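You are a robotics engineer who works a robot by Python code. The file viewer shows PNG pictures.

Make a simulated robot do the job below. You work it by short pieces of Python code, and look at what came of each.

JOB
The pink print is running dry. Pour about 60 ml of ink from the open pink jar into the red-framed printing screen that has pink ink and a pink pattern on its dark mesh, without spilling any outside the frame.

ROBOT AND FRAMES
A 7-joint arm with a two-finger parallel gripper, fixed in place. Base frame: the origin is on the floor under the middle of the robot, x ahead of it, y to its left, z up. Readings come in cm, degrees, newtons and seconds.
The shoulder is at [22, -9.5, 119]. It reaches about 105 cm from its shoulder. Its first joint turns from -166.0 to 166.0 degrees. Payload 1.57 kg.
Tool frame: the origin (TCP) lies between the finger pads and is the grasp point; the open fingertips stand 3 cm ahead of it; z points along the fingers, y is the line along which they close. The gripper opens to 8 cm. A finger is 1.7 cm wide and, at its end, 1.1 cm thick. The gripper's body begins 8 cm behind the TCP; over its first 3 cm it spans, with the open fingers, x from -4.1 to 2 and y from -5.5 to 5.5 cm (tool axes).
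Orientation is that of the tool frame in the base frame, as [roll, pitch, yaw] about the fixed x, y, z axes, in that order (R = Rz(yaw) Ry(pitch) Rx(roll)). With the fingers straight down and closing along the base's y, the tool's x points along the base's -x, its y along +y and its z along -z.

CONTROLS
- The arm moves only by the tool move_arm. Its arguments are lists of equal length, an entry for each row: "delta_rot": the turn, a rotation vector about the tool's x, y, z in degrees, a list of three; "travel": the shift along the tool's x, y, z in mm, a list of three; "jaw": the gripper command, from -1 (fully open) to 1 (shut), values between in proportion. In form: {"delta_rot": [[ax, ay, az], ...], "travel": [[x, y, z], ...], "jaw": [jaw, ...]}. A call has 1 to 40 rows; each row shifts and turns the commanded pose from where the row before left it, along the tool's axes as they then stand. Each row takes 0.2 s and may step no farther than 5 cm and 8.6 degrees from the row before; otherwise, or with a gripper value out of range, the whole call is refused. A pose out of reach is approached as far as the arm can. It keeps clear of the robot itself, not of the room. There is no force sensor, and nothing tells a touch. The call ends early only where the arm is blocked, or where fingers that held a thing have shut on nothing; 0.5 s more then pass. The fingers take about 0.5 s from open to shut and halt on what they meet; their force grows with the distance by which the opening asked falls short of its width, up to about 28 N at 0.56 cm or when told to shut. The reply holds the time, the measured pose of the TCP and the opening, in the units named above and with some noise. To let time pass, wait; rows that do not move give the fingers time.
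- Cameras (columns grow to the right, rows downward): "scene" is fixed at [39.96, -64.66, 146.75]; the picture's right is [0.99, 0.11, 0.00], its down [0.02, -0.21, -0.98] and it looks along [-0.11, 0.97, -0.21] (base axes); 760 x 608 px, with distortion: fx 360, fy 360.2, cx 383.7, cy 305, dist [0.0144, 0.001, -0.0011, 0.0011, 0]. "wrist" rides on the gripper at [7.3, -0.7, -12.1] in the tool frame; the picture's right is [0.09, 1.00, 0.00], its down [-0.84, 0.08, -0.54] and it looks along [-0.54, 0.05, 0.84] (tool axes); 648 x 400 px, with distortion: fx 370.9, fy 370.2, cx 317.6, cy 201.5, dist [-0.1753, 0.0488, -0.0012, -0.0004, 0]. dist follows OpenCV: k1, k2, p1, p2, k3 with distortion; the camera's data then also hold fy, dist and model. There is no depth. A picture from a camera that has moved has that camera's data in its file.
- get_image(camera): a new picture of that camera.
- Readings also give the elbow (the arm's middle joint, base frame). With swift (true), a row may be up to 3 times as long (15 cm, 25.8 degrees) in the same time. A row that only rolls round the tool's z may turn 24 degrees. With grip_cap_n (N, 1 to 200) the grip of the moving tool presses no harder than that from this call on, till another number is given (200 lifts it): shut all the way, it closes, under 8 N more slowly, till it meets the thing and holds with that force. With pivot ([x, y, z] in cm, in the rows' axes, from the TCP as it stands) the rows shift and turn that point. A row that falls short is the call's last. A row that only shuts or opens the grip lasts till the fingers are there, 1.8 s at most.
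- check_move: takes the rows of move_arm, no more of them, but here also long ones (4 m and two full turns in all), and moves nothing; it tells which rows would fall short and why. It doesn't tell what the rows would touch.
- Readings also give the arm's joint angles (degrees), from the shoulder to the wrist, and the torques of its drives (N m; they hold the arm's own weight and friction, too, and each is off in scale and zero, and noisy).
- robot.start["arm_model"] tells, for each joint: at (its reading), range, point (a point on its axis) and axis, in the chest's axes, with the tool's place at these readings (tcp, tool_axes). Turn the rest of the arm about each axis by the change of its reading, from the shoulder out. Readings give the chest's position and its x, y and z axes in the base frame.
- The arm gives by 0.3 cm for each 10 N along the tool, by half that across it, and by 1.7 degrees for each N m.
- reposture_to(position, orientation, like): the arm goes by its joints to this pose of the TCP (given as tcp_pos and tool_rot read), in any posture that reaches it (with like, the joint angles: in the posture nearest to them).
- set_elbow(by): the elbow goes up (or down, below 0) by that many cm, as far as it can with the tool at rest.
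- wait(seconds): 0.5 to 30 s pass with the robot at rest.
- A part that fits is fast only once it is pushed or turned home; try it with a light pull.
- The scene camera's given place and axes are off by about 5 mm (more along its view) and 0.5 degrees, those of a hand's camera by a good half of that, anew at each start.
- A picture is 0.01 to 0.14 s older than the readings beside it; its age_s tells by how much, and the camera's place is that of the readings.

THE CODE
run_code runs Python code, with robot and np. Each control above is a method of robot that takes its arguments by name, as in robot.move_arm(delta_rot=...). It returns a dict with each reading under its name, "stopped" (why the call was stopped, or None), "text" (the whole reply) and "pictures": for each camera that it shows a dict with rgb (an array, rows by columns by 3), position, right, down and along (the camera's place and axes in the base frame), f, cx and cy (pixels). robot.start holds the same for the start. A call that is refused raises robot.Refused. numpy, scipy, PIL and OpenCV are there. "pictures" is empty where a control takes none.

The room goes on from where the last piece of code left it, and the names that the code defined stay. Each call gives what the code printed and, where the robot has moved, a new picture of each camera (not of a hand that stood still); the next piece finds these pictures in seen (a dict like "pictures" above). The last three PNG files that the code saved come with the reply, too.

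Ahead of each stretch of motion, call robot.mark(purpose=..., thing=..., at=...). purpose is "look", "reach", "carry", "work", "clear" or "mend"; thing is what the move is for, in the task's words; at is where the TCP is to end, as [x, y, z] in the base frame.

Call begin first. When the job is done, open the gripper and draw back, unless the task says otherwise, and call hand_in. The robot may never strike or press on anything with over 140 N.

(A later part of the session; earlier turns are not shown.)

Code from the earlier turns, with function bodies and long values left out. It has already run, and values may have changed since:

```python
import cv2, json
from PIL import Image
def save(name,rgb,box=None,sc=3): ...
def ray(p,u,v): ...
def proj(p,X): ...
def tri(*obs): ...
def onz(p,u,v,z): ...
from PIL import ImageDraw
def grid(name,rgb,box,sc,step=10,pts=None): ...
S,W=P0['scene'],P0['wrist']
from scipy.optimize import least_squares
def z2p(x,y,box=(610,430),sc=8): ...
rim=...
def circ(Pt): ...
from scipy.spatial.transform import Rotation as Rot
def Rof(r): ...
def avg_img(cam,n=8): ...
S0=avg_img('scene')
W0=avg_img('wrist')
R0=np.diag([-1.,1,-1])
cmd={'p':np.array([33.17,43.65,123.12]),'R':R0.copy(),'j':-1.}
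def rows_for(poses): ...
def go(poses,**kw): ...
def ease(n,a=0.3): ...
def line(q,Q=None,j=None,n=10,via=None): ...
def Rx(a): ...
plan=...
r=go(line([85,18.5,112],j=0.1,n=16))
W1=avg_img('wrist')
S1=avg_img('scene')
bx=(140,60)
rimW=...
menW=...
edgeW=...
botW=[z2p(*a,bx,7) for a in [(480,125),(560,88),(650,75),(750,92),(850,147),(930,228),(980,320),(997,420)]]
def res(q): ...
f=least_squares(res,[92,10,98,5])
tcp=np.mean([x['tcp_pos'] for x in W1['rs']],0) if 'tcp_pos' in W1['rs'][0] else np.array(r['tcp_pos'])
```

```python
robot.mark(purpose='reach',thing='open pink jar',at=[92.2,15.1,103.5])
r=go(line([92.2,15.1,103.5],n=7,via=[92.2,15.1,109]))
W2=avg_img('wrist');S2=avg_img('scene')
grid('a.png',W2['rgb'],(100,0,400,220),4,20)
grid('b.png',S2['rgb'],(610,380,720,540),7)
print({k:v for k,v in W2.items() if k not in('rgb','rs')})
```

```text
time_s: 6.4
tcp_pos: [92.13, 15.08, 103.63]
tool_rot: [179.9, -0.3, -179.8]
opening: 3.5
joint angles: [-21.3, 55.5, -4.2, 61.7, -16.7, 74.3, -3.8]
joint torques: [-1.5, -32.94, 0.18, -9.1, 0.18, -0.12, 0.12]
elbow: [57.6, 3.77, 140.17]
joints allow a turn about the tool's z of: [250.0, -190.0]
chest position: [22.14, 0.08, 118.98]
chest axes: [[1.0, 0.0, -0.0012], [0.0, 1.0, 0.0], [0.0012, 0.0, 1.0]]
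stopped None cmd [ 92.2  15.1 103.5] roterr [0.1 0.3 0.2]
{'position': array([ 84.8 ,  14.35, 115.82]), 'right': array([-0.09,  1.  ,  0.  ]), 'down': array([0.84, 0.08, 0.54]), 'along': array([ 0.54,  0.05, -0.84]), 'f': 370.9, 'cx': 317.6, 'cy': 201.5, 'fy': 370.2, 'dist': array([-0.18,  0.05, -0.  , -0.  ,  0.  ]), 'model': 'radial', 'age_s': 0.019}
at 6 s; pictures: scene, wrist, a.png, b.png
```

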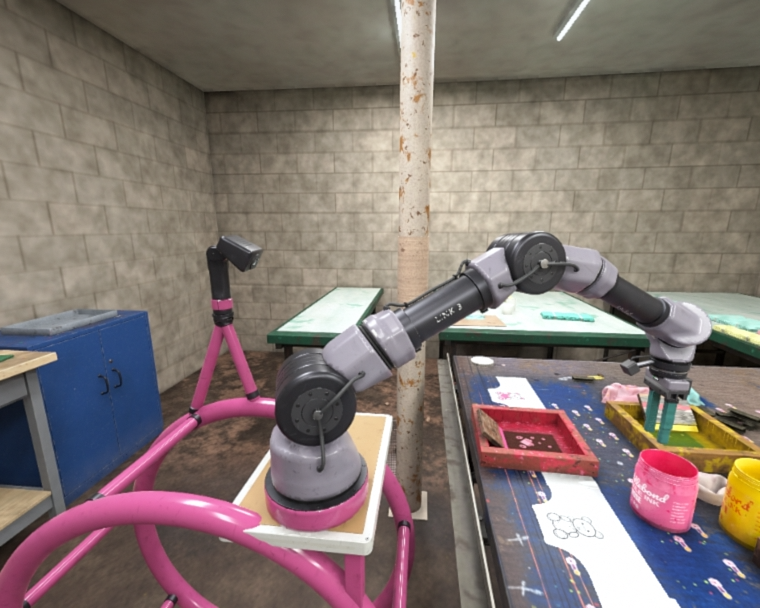

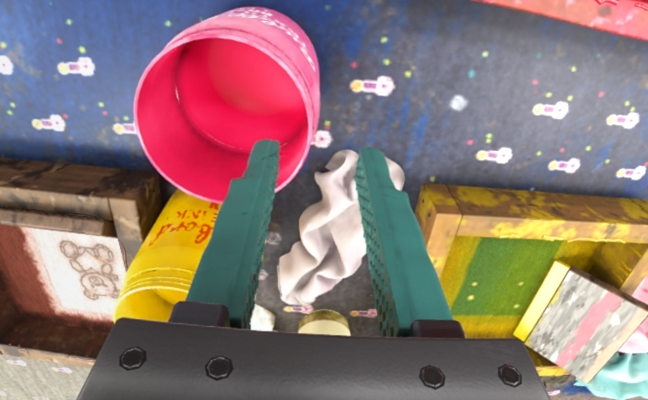

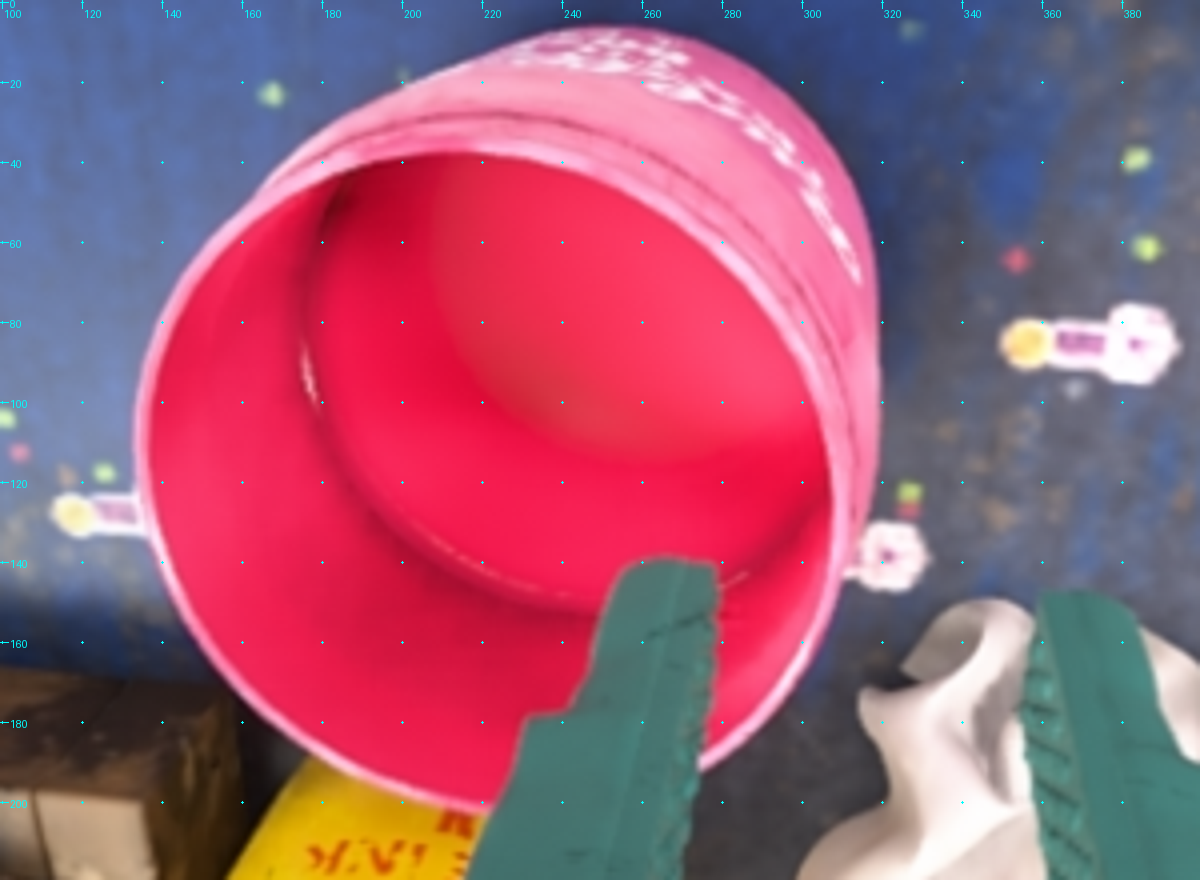

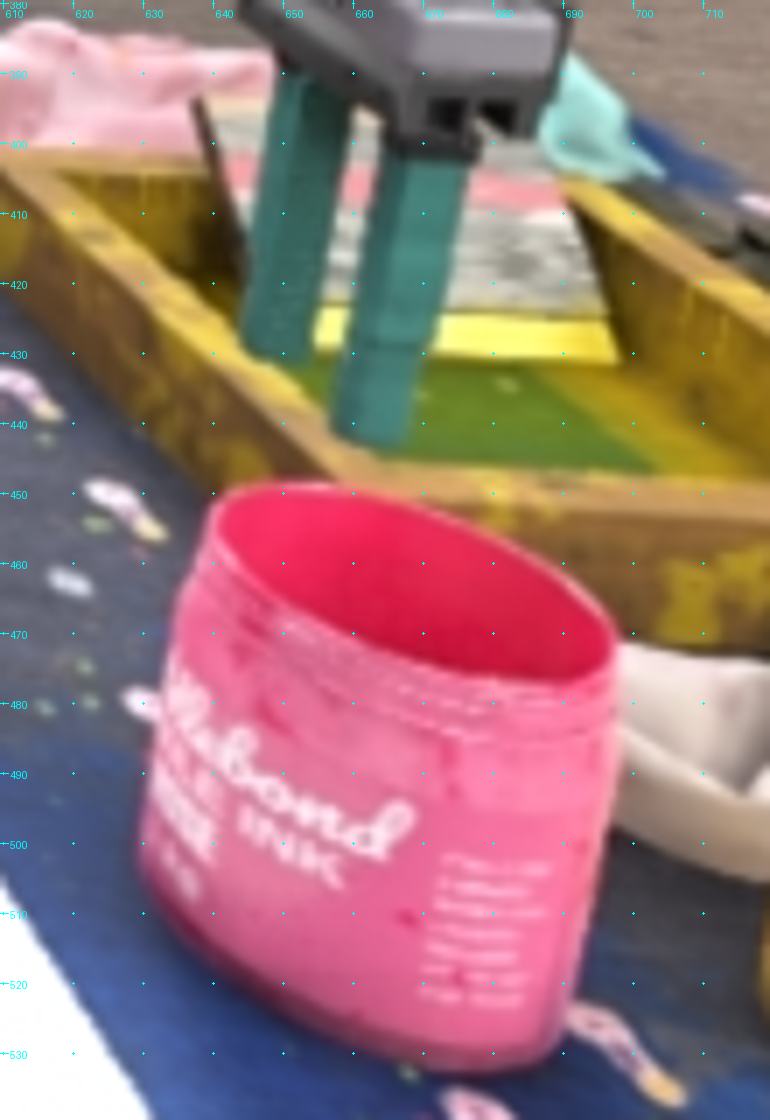

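```python
from scipy.ndimage import map_coordinates, gaussian_filter
def samp(img,uv): return map_coordinates(img,[uv[:,1],uv[:,0]],order=3,mode='nearest')
def ridge_pts(p,c,rad,angs,ch,sign=1,w=.35,ex=np.array([1.,0,0]),ey=np.array([0,1.,0]),vert=None):
    img=gaussian_filter(p['rgb'][...,ch].astype(float),.6);out=[]
    for a in np.radians(angs):
        t=np.linspace(-w,w,141);e=np.cos(a)*ex+np.sin(a)*ey
        X=c+np.outer(rad+t,e) if vert is None else c+rad*e+np.outer(t,vert)
        uv=proj(p,X);g=sign*samp(img,uv)
        if vert is not None: g=g-np.linspace(g[0],g[-1],len(g))
        i=g.argmax()
        if 5<i<135: out.append(uv[i])
    return out
b2=(100,0)
rimW2=[z2p(*a,b2,4) for a in [(141,430),(160,335),(205,255),(270,198),(350,160),(450,144),(550,156),(640,195),(720,252),(785,335),(825,420),(841,510),(835,585),(800,665),(750,730),(710,762),(480,808),(400,790),(310,745),(235,685),(180,605),(150,520)]]
menW2=[z2p(*a,b2,4) for a in [(305,360),(314,398),(420,530),(450,553),(490,575),(530,589),(565,595),(735,580)]]
edgeW2=[z2p(*a,b2,4) for a in [(312,240),(297,300),(296,360),(305,410),(340,478),(400,535),(480,585),(560,610),(740,592),(800,545)]]
def fitc(obs,q0,fixxy=None):
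    def res(q):
        out=[]
        for p,pts,w in obs:
            Pt=np.array([onz(p,*a,q[2]) for a in pts]);out+=list(w*(np.hypot(Pt[:,0]-q[0],Pt[:,1]-q[1])-q[3]))
        if fixxy is not None: out+=list(100*(q[:2]-fixxy))
        return out
    f=least_squares(res,q0);return f.x,round(float(np.sqrt(np.mean(f.fun**2))),3)
q,e=fitc([(W1,rimW,1),(W2,rimW2,1)],[92,10,98,5]);print('rim',q,e)
print('men',fitc([(W1,menW,1),(W2,menW2,1)],[92,10,90,5]))
print('edge',fitc([(W1,edgeW,1),(W2,edgeW2,1)],[92,10,90,5]))
for nm,o in (('m1',(W1,menW,1)),('m2',(W2,menW2,1)),('e1',(W1,edgeW,1)),('e2',(W2,edgeW2,1)),('bot',(W1,botW,1))): print(nm,fitc([o],[92,10,90,5],q[:2]))
for z in (97,97.5,98,98.5): print('rim2',z,circ(np.array([onz(W2,*a,z) for a in rimW2])))
for a,b in [((390,136),(458.5,102)),((170.3,81),(167.5,23)),((290.3,152.3),(327,122.3)),((408.3,100.5),(548,56))]:
    print(tri((W1,*a),(W2,*b)))
an=np.radians(np.arange(0,360,6))
grid('a.png',W2['rgb'],(120,0,330,210),6,20,proj(W2,np.c_[q[0]+q[3]*np.cos(an),q[1]+q[3]*np.sin(an),0*an+q[2]]))
```

```text
rim [92.3   9.95 97.58  4.71] 0.044
men (array([91.83, 10.21, 90.37,  5.01]), 0.086)
edge (array([92.27, 10.03, 89.76,  5.23]), 0.089)
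m1 (array([92.3 ,  9.95, 89.82,  4.84]), 0.032)
m2 (array([92.3 ,  9.95, 87.33,  6.02]), 0.058)
e1 (array([92.3 ,  9.95, 90.25,  4.87]), 0.033)
e2 (array([92.3 ,  9.95, 89.48,  5.33]), 0.091)
bot (array([92.3 ,  9.95, 85.41,  5.18]), 0.035)
rim2 97 (array([92.53,  9.84,  4.84]), np.float64(0.04451917550247053))
rim2 97.5 (array([92.32,  9.96,  4.71]), np.float64(0.04333641312508618))
rim2 98 (array([92.12, 10.08,  4.58]), np.float64(0.04215365077317923))
rim2 98.5 (array([91.91, 10.2 ,  4.45]), np.float64(0.04097088838223417))
(array([92.88, 27.35, 85.41]), [np.float64(0.0), np.float64(0.0)])
(array([88.72,  2.8 , 85.06]), [np.float64(0.04), np.float64(0.04)])
(array([95.85, 16.28, 85.72]), [np.float64(0.0), np.float64(0.0)])
(array([85.83, 25.47, 97.95]), [np.float64(0.86), np.float64(0.86)])
at 6 s; pictures: a.png
```

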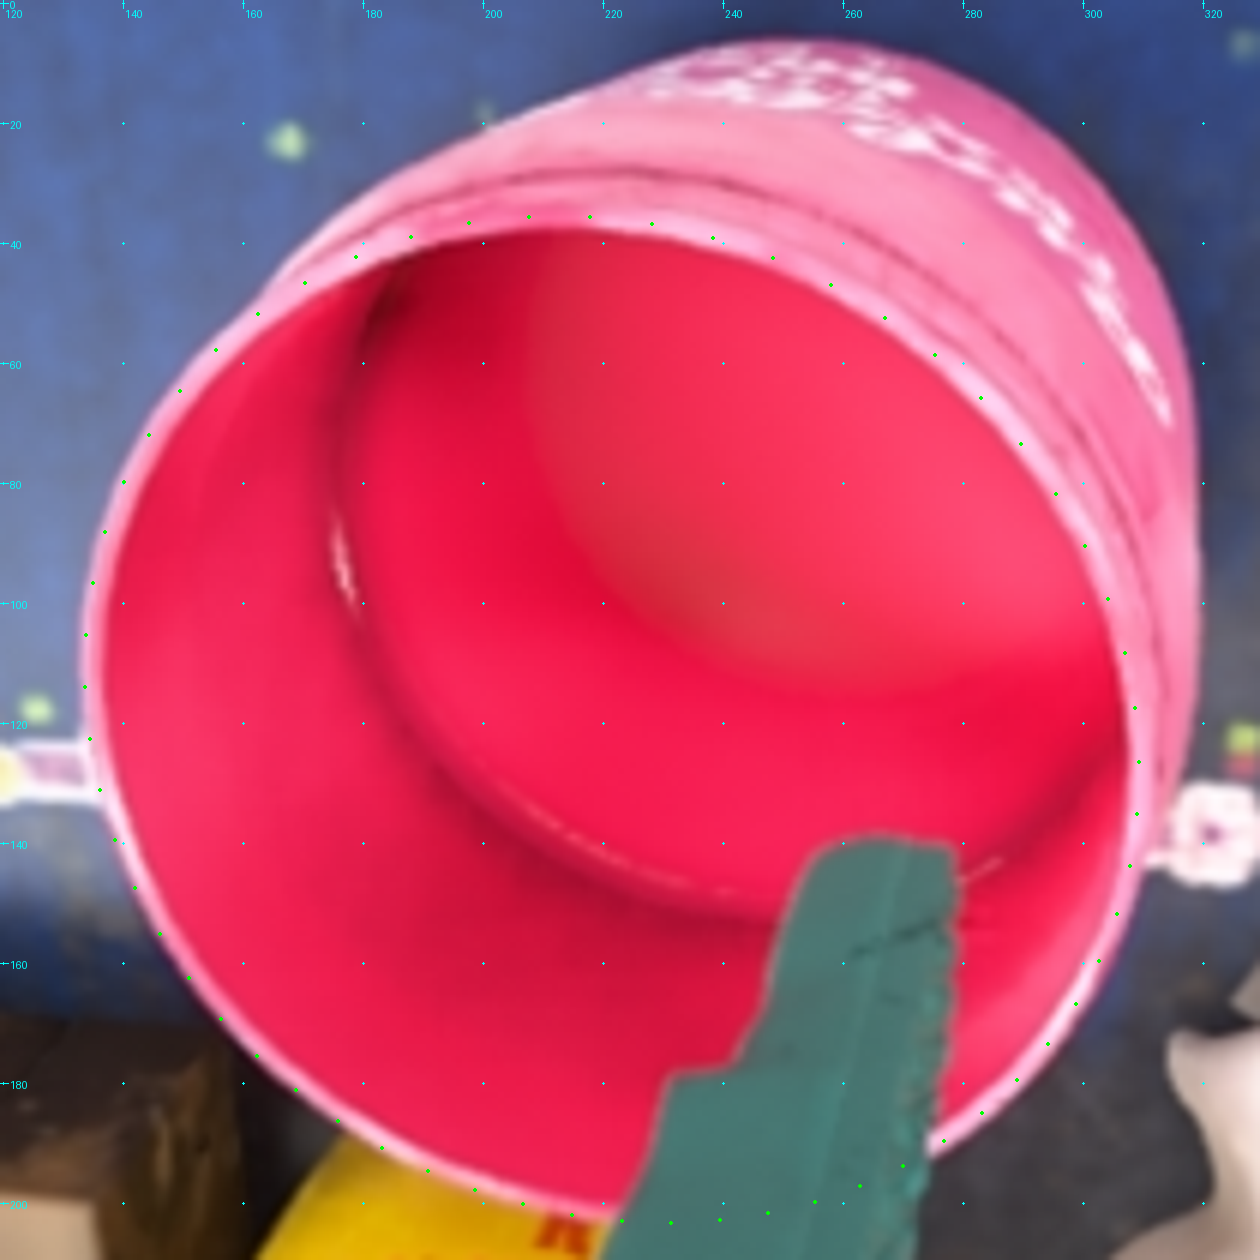

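```python
G=np.array([92.25,14.85,95.9])
robot.mark(purpose='reach',thing='open pink jar',at=G.tolist())
ps=line(G,n=6,via=[92.25,14.85,100])
ps+=[(G,R0,0.7),(G,R0,1.0)]
r=go(ps)
W3=avg_img('wrist');S3=avg_img('scene')
grid('a.png',W3['rgb'],(40,0,400,360),3,20)
grid('b.png',S3['rgb'],(610,400,720,550),7)
```

```text
time_s: 9.2
tcp_pos: [92.09, 14.78, 95.99]
tool_rot: [179.3, 0.0, -179.9]
opening: 0.8
joint angles: [-20.6, 60.6, -3.2, 63.6, -13.6, 65.2, -1.2]
joint torques: [-1.28, -32.45, 0.16, -8.13, 0.03, -0.21, 0.02]
elbow: [59.41, 4.31, 136.91]
joints allow a turn about the tool's z of: [220.0, -190.0]
chest position: [22.14, 0.08, 118.98]
chest axes: [[1.0, 0.0, -0.0011], [0.0, 1.0, 0.0], [0.0011, 0.0, 1.0]]
stopped None cmd [92.25 14.85 95.9 ] roterr [0.7 0.  0.1]
at 9 s; pictures: scene, wrist, a.png, b.png
```

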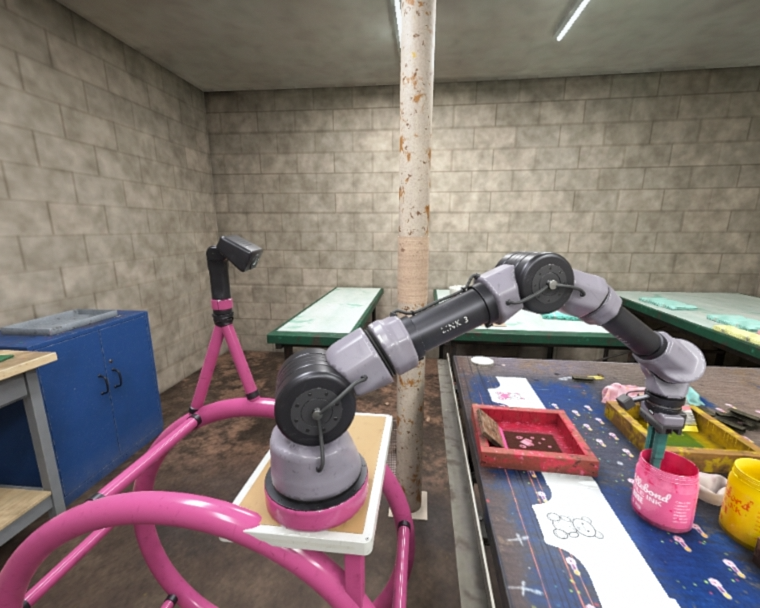

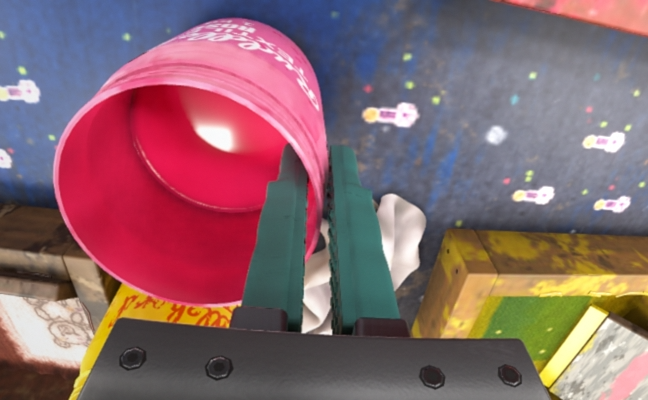

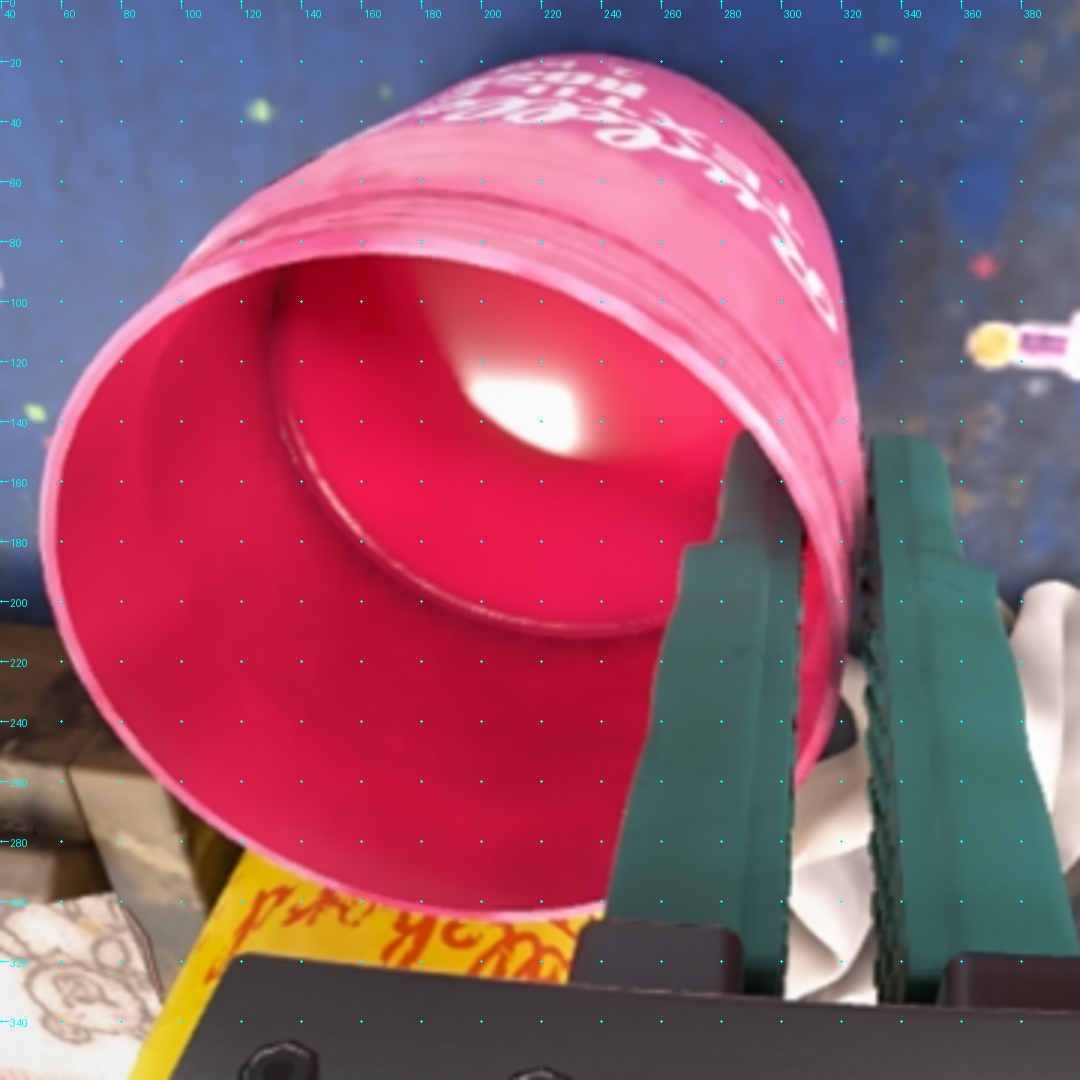

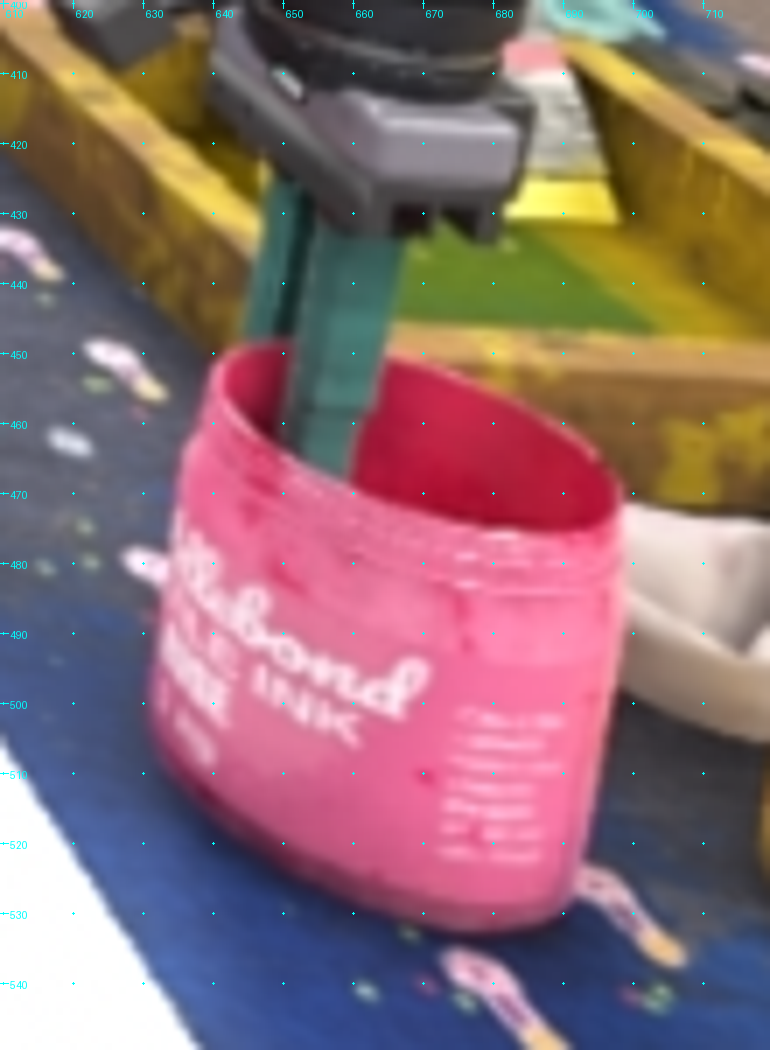

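```python
robot.mark(purpose='carry',thing='open pink jar',at=[90,17.5,104.5])
r=go(line([90,17.5,104.5],n=9,via=[92.25,14.85,103]))
W4=avg_img('wrist');S4=avg_img('scene')
grid('a.png',W4['rgb'],(40,0,400,360),3,20)
grid('b.png',S4['rgb'],(600,370,720,520),7)
```

```text
time_s: 11.9
tcp_pos: [89.86, 17.54, 104.59]
tool_rot: [-179.9, 0.1, -179.8]
opening: 0.79
joint angles: [-23.9, 52.9, -4.3, 65.6, -16.2, 72.3, -0.7]
joint torques: [-0.89, -35.52, -0.54, -9.63, -0.09, 0.01, -0.02]
elbow: [55.81, 5.17, 142.03]
joints allow a turn about the tool's z of: [250.0, -190.0]
chest position: [22.15, 0.09, 118.97]
chest axes: [[1.0, 0.0, -0.0013], [0.0, 1.0, -0.0001], [0.0013, 0.0001, 1.0]]
stopped None cmd [ 90.   17.5 104.5] roterr [-0.1 -0.1  0.2]
at 12 s; pictures: scene, wrist, a.png, b.png
```

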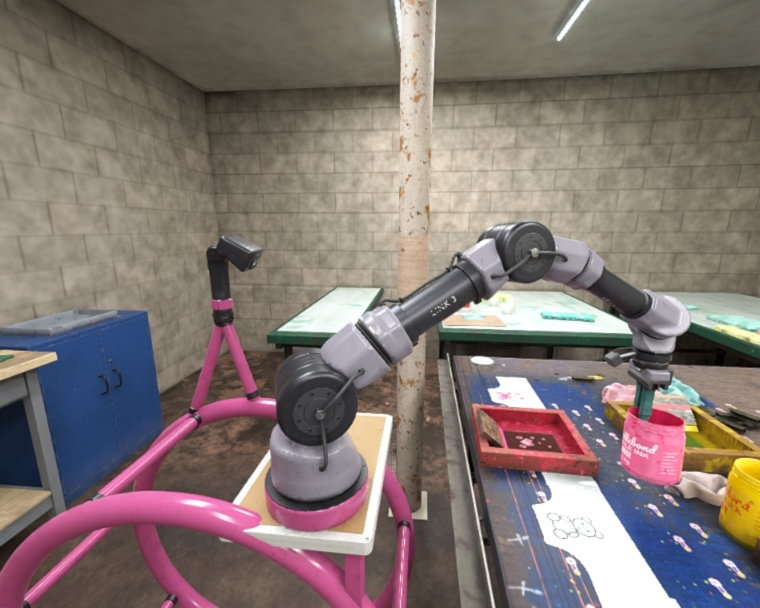

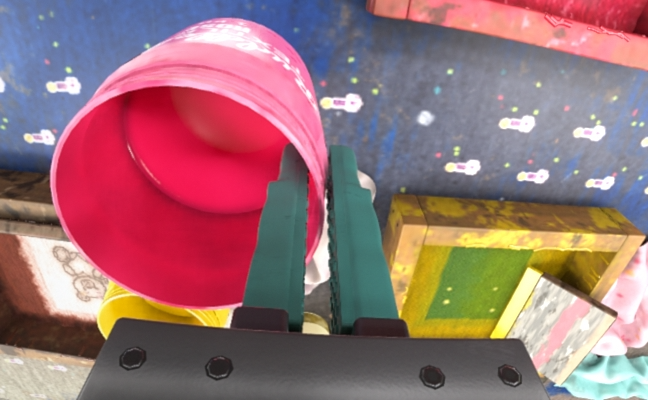

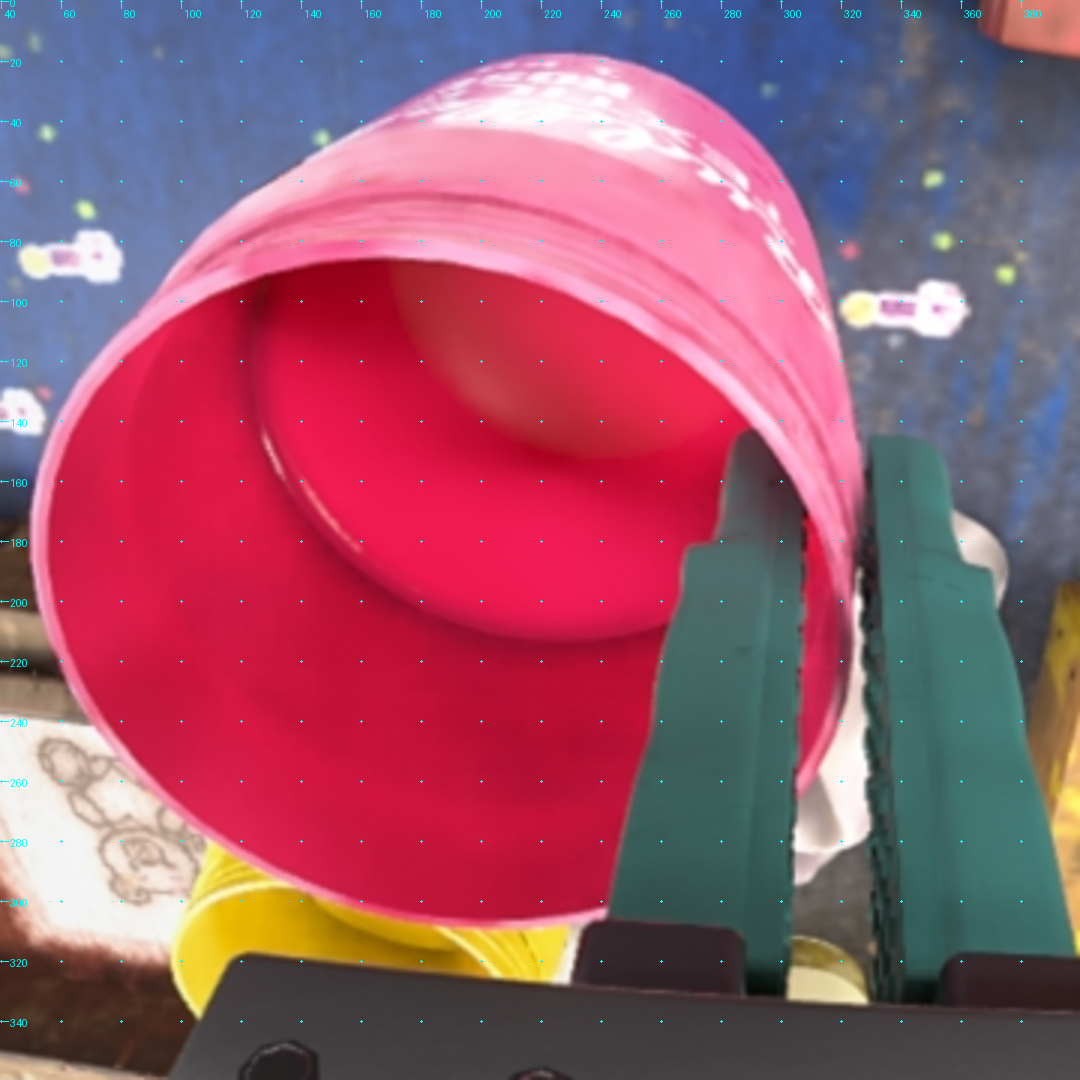

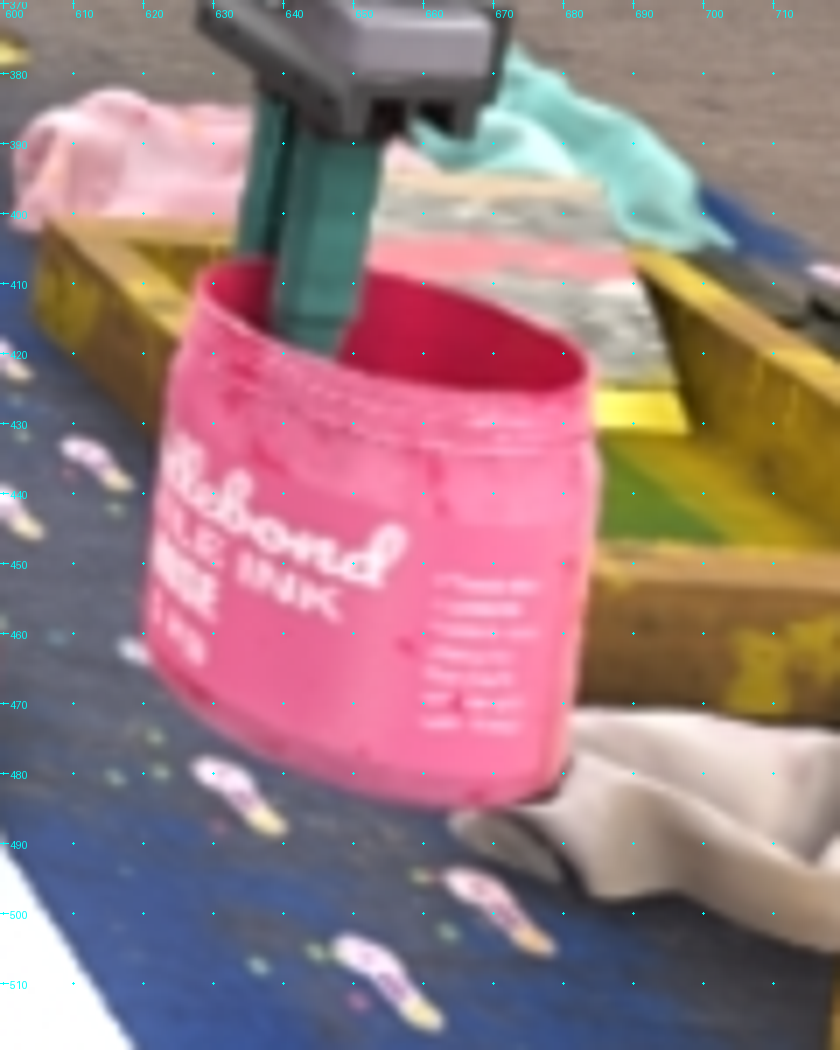

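```python
def edge_pts(p,c,A,rad,angs,img,w=.3,sign=1):
    out=[]
    for a in np.radians(angs):
        t=np.linspace(-w,w,121);e=np.cos(a)*A[:,0]+np.sin(a)*A[:,1]
        uv=proj(p,c+np.outer(rad+t,e));g=sign*np.gradient(map_coordinates(img,[uv[:,1],uv[:,0]],order=3,mode='nearest',prefilter=False))
        i=g.argmax()
        if 3<i<117: out.append(uv[i])
    return np.array(out)
def rays(p,uv):
    K=np.array([[p['f'],0,p['cx']],[0,p['fy'],p['cy']],[0,0,1.]])
    n=cv2.undistortPointsIter(np.array(uv,float).reshape(-1,1,2),K,np.array(p['dist']),None,None,(3,100,1e-9))[:,0]
    d=np.outer(n[:,0],p['right'])+np.outer(n[:,1],p['down'])+p['along']
    return np.array(p['position'],float),d/np.linalg.norm(d,axis=1)[:,None]
def cres(od,c,A,rad):
    o,d=od;n=A[:,2];X=o+d*(((c-o)@n)/(d@n))[:,None];return np.linalg.norm(X-c,axis=1)-rad
def imgs(p):
    f=p['rgb'].astype(float)
    return np.minimum(f[...,2],150)+np.minimum(f[...,1],110), f[...,0]-f[...,2]
I3=np.eye(3)
obs=[]
for p,angs in ((W1,range(130,375,4)),(W2,list(range(55,365,4)))):
    a,b=imgs(p);c=np.array([92.3,9.95,97.58])
    obs.append((p,edge_pts(p,c,I3,4.55,angs,a,.2),edge_pts(p,c-[0,0,12.17],I3,5.18,range(85,210,4),b,.4,-1)))
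def res(q):
    out=[]
    for p,a,b in obs:
        out+=list(cres(rays(p,a),q[:3],I3,q[3]))+list(cres(rays(p,b),q[:3]-[0,0,q[4]],I3,q[5]))
    return out
f=least_squares(res,[92.3,9.95,97.6,4.6,12.2,5.18],loss='soft_l1',f_scale=.03);print(f.x,f.fun.std())
C0=f.x[:3];RI,HB,RB=f.x[3:]
def fitjar(p,c,A,angs=range(125,375,3),bangs=range(115,205,3),it=4,usebot=True):
    a,b=imgs(p)
    for k in range(it):
        e1=edge_pts(p,c,A,RI-(.1 if k==0 else .04),angs,a,.4 if k==0 else .16);e2=edge_pts(p,c-A[:,2]*HB,A,RB,bangs,b,.6 if k==0 else .3,-1)
        r1=rays(p,e1);r2=rays(p,e2) if usebot else None
        def res(q):
            B=Rot.from_rotvec(A[:,:2]@q[3:]).as_matrix()@A
            return np.r_[cres(r1,c+q[:3],B,RI),cres(r2,c+q[:3]-B[:,2]*HB,B,RB) if usebot else []]
        f=least_squares(res,np.zeros(5),loss='cauchy',f_scale=.04);c=c+f.x[:3];A=Rot.from_rotvec(A[:,:2]@f.x[3:]).as_matrix()@A
    return c,A,np.median(np.abs(f.fun)),np.r_[e1,e2] if usebot else e1
J={}
for nm,p,c,A,an_ in (('1',W1,C0,I3,range(130,375,3)),('2',W2,C0,I3,range(55,365,3)),('3',W3,C0+[0,0,.1],Rx(-1.5),range(125,375,3)),('4',W4,C0+[-2.23,2.76,8.9],Rx(-4),range(125,375,3))):
    J[nm]=fitjar(p,c,A,an_);print(nm,J[nm][0],Rot.from_matrix(J[nm][1]).as_rotvec(degrees=True),J[nm][2])
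grid('a.png',W4['rgb'],(40,0,360,320),4,20,J['4'][3])
def unwrap(p,c,A,rad,a0=-150,a1=90,d0=1.5,d1=12.5):
    a=np.radians(np.arange(a0,a1,.25));d=np.arange(d0,d1,.025);aa,dd=np.meshgrid(a,d)
    X=c+(np.stack([rad*np.cos(aa),rad*np.sin(aa),-dd],-1).reshape(-1,3))@A.T
    uv=proj(p,X).reshape(*aa.shape,2).astype(np.float32)
    im=Image.fromarray(cv2.remap(p['rgb'],uv[...,0],uv[...,1],cv2.INTER_CUBIC));dr=ImageDraw.Draw(im)
    for k in np.arange(np.ceil(d0),d1,.5):
        y=(k-d0)/.025
        dr.text((0,y-5),str(k),fill='cyan')
        for x in range(40,im.width,40): dr.line([x-2,y,x+2,y],fill='cyan')
    return np.array(im)
Image.fromarray(np.vstack([unwrap(p,*J[n][:2],RB-.2,d0=5,d1=10.5) for n,p in zip('1234',(W1,W2,W3,W4))])).save('b.png')
```

```text
[92.18 10.01 97.78  4.51 11.71  5.2 ] 0.03946221736425728
1 [92.15  9.99 97.84] [-0.03  0.06 -0.  ] 0.012010676023750833
2 [92.19 10.02 97.73] [-0.01  0.01  0.  ] 0.007367353436405821
3 [92.37 10.22 97.67] [-1.29 -0.25  0.  ] 0.00483142241410528
4 [ 90.14  12.89 106.46] [-3.93 -0.33  0.01] 0.005595669075059817
at 12 s; pictures: a.png, b.png
```

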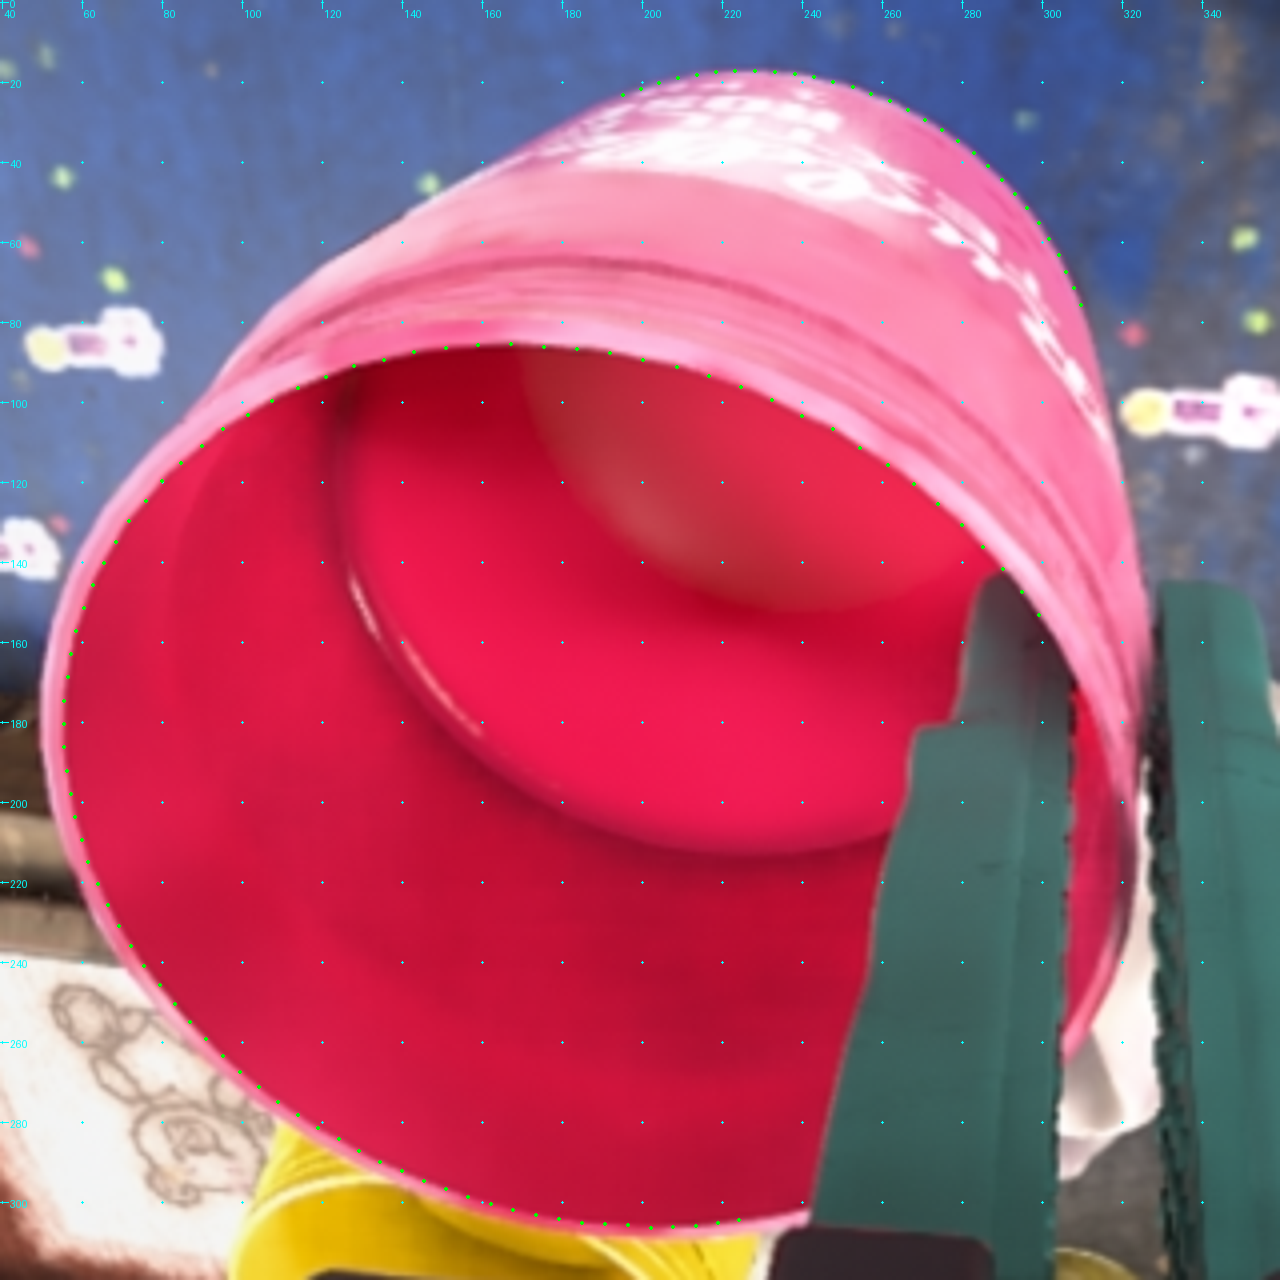

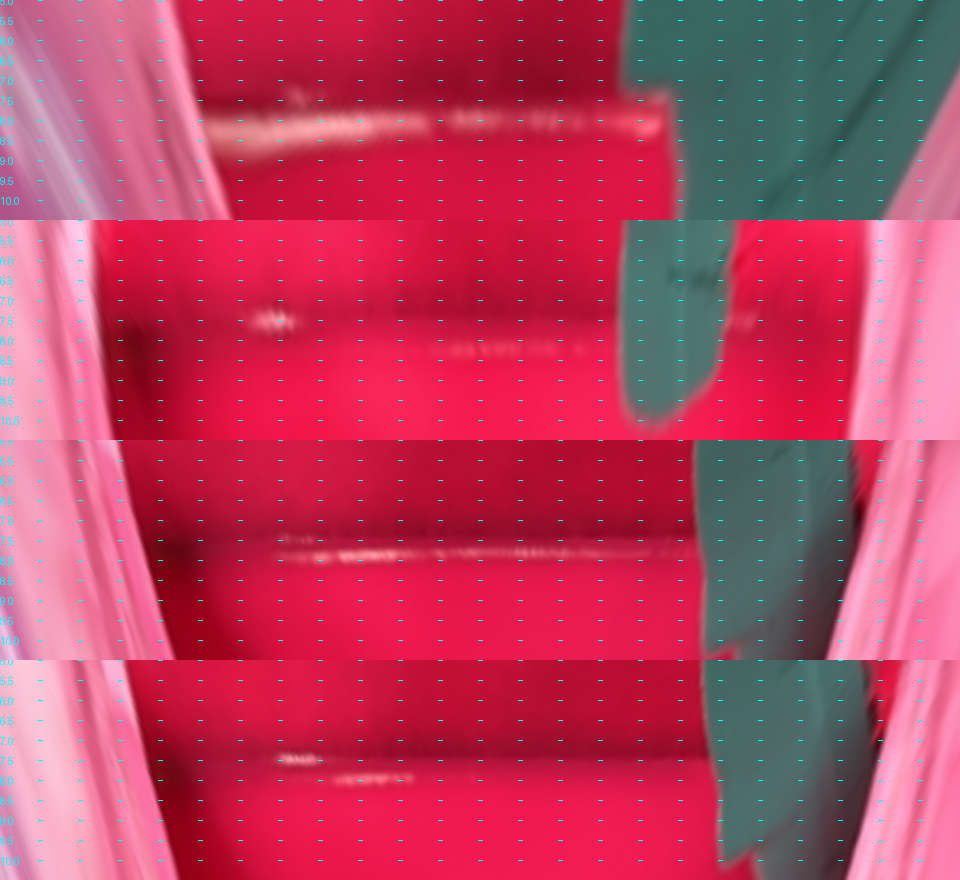

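```python
CAMT=R0.T@(W0['position']-np.array([33.17,43.65,123.12]));print(CAMT)
CAMR=Rof(robot.start).T@np.stack([W['right'],W['down'],W['along']],1)
def toolpose(p):
    R=np.stack([p['right'],p['down'],p['along']],1)@CAMR.T;u,_,vt=np.linalg.svd(R);R=u@vt
    return p['position']-R@np.array([7.3,-.66,-12.1]),R
tp,tR=toolpose(W4);print(tp,Rot.from_matrix(tR@R0.T).as_rotvec(degrees=True))
cT=tR.T@(J['4'][0]-tp);AT=tR.T@J['4'][1];LIP=cT-4.75*AT[:,1];print('rim centre in tool',cT,'lip',LIP)
def mkvox(Rin=5.0,H=12.4,h=.08):
    x=np.arange(-5.2,5.2,h)+h/2;d=np.arange(0,H,h)+h/2
    X,Y,D=np.meshgrid(x,x,d,indexing='ij');rr=np.interp(D,[0,1.8,2.6,H-.5,H],[4.55,4.55,Rin,Rin,Rin-.4]);m=np.hypot(X,Y)<rr
    return np.c_[X[m],Y[m],-D[m]].astype(np.float32),h**3
VX,dv=mkvox()
def cap(th,head=0):
    t=np.radians(th);return ((VX[:,1]+4.55)*np.sin(t)+VX[:,2]*np.cos(t)<head).sum()*dv
print('V0',(VX[:,2]<-7.6).sum()*dv,'full',len(VX)*dv)
for th in range(54,84,2): print(th,[round(cap(th,h)) for h in (0,.2,.4,.8)])
def pourpose(th,xy=(75,34.5),zc=91.0):
    Q=Rx(th+3.9)@R0;t=np.radians(min(th,90))
    return np.array([*xy,zc+12.4*np.cos(t)+.45*np.sin(t)])-Q@LIP,Q,1.0
# carry: lip travels to the screen, tilt grows on the way
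l0=cmd['p']+cmd['R']@LIP;N=26;carry=[]
sm=lambda x:(lambda y:y*y*(3-2*y))(np.clip(x,0,1))
zc0=l0[2]-12.4*np.cos(np.radians(3.9))+.03
for i in range(1,N+1):
    s=sm(i/16);th=-3.9+(54+3.9)*sm((i-4)/(N-4))
    carry.append(pourpose(th,l0[:2]+(np.array([75,34.5])-l0[:2])*s,zc0+(91.2-zc0)*sm((i-12)/(N-12))))
rw=rows_for(carry);print(zc0,np.linalg.norm(rw['travel'],axis=1),np.linalg.norm(rw['delta_rot'],axis=1),carry[-1][0])
print(robot.check_move(**rows_for(carry+[pourpose(70),pourpose(90)]))['text'])
```

```text
[  7.31  -0.64 -12.08]
[ 89.89  17.41 104.49] [ 0.23 -0.08  0.29]
rim centre in tool [-0.23 -4.5  -1.99] lip [-0.21 -9.24 -2.33]
V0 373.49171200000006 full 940.1405440000002
54 [473, 498, 522, 571]
56 [439, 464, 489, 539]
58 [405, 429, 454, 504]
60 [371, 395, 420, 470]
62 [338, 362, 386, 436]
64 [306, 330, 354, 403]
66 [276, 298, 322, 370]
68 [246, 268, 291, 338]
70 [218, 239, 261, 308]
72 [191, 211, 233, 278]
74 [165, 185, 205, 249]
76 [140, 159, 180, 222]
78 [117, 135, 154, 195]
80 [95, 112, 131, 170]
82 [75, 91, 108, 146]
94.49189021640592 [ 3.41  9.63 14.96 19.4  23.08 26.02 28.02 29.05 29.09 28.15 26.2  23.28
 19.31 14.33  8.5   2.01  2.52  3.3   3.98  4.43  4.61  4.48  4.02  3.23
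  2.13  0.76] [0.   0.   0.   0.   0.35 1.   1.59 2.11 2.57 2.96 3.28 3.55 3.74 3.87
 3.94 3.94 3.87 3.74 3.55 3.28 2.96 2.57 2.11 1.59 1.   0.35] [ 74.79  41.39 105.44]
every row is in reach
at 12 s; pictures: scene, wrist
```

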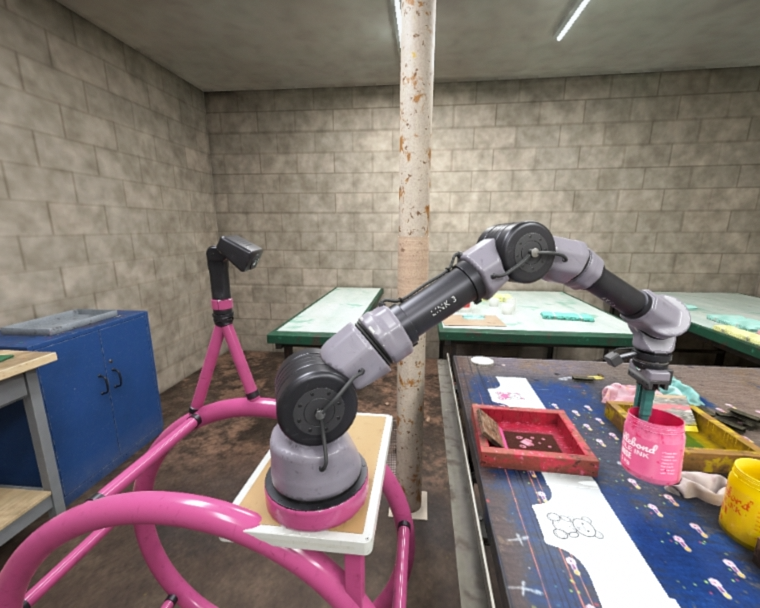

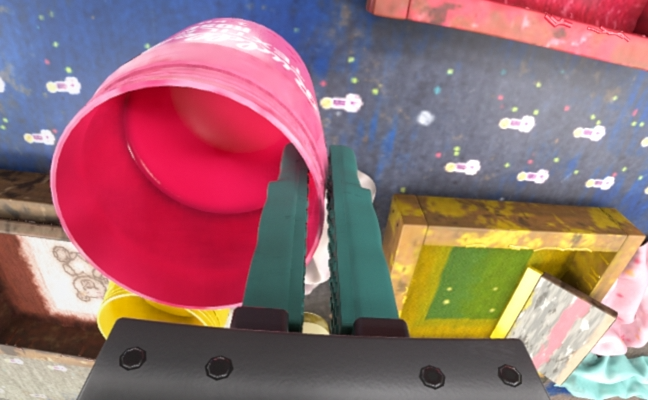

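```python
robot.mark(purpose='carry',thing='open pink jar',at=carry[-1][0].round(1).tolist())
r=go(carry)
W5=avg_img('wrist',4);S5=avg_img('scene',4)
def jarnow(p,**k):
    tp,tR=toolpose(p);j=fitjar(p,tp+tR@cT,tR@AT,**k)
    print('rim c',j[0],'rotvec',Rot.from_matrix(j[1]).as_rotvec(degrees=True),'res',round(j[2],3),'in tool',tR.T@(j[0]-tp),Rot.from_matrix(tR.T@j[1]@AT.T).as_rotvec(degrees=True),'lip',j[0]-4.75*j[1][:,1]);return j
J['5']=jarnow(W5,usebot=False)
grid('a.png',W5['rgb'],(0,0,360,330),3,20)
grid('b.png',S5['rgb'],(460,340,620,490),7)
```

```text
time_s: 17.6
tcp_pos: [74.7, 41.21, 105.46]
tool_rot: [122.2, -0.3, 179.8]
opening: 0.72
joint angles: [2.3, 60.7, 52.1, 95.2, 34.6, 17.5, -20.7]
joint torques: [-1.36, -28.94, 13.05, -7.05, 0.52, 0.49, 0.05]
elbow: [61.23, -7.84, 138.09]
joints allow a turn about the tool's z of: [230.0, -230.0]
chest position: [22.15, 0.08, 118.97]
chest axes: [[1.0, 0.0, -0.0012], [0.0, 1.0, 0.0], [0.0012, 0.0, 1.0]]
stopped None cmd [ 74.79  41.39 105.44] roterr [-0.1  0.3 -0.2]
rim c [ 74.85  37.   102.98] rotvec [50.24 -0.08 -0.67] res 0.008 in tool [-0.17 -4.29 -2.23] [ 3.41 -0.1   0.  ] lip [74.8  33.96 99.32]
at 18 s; pictures: scene, wrist, a.png, b.png
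```

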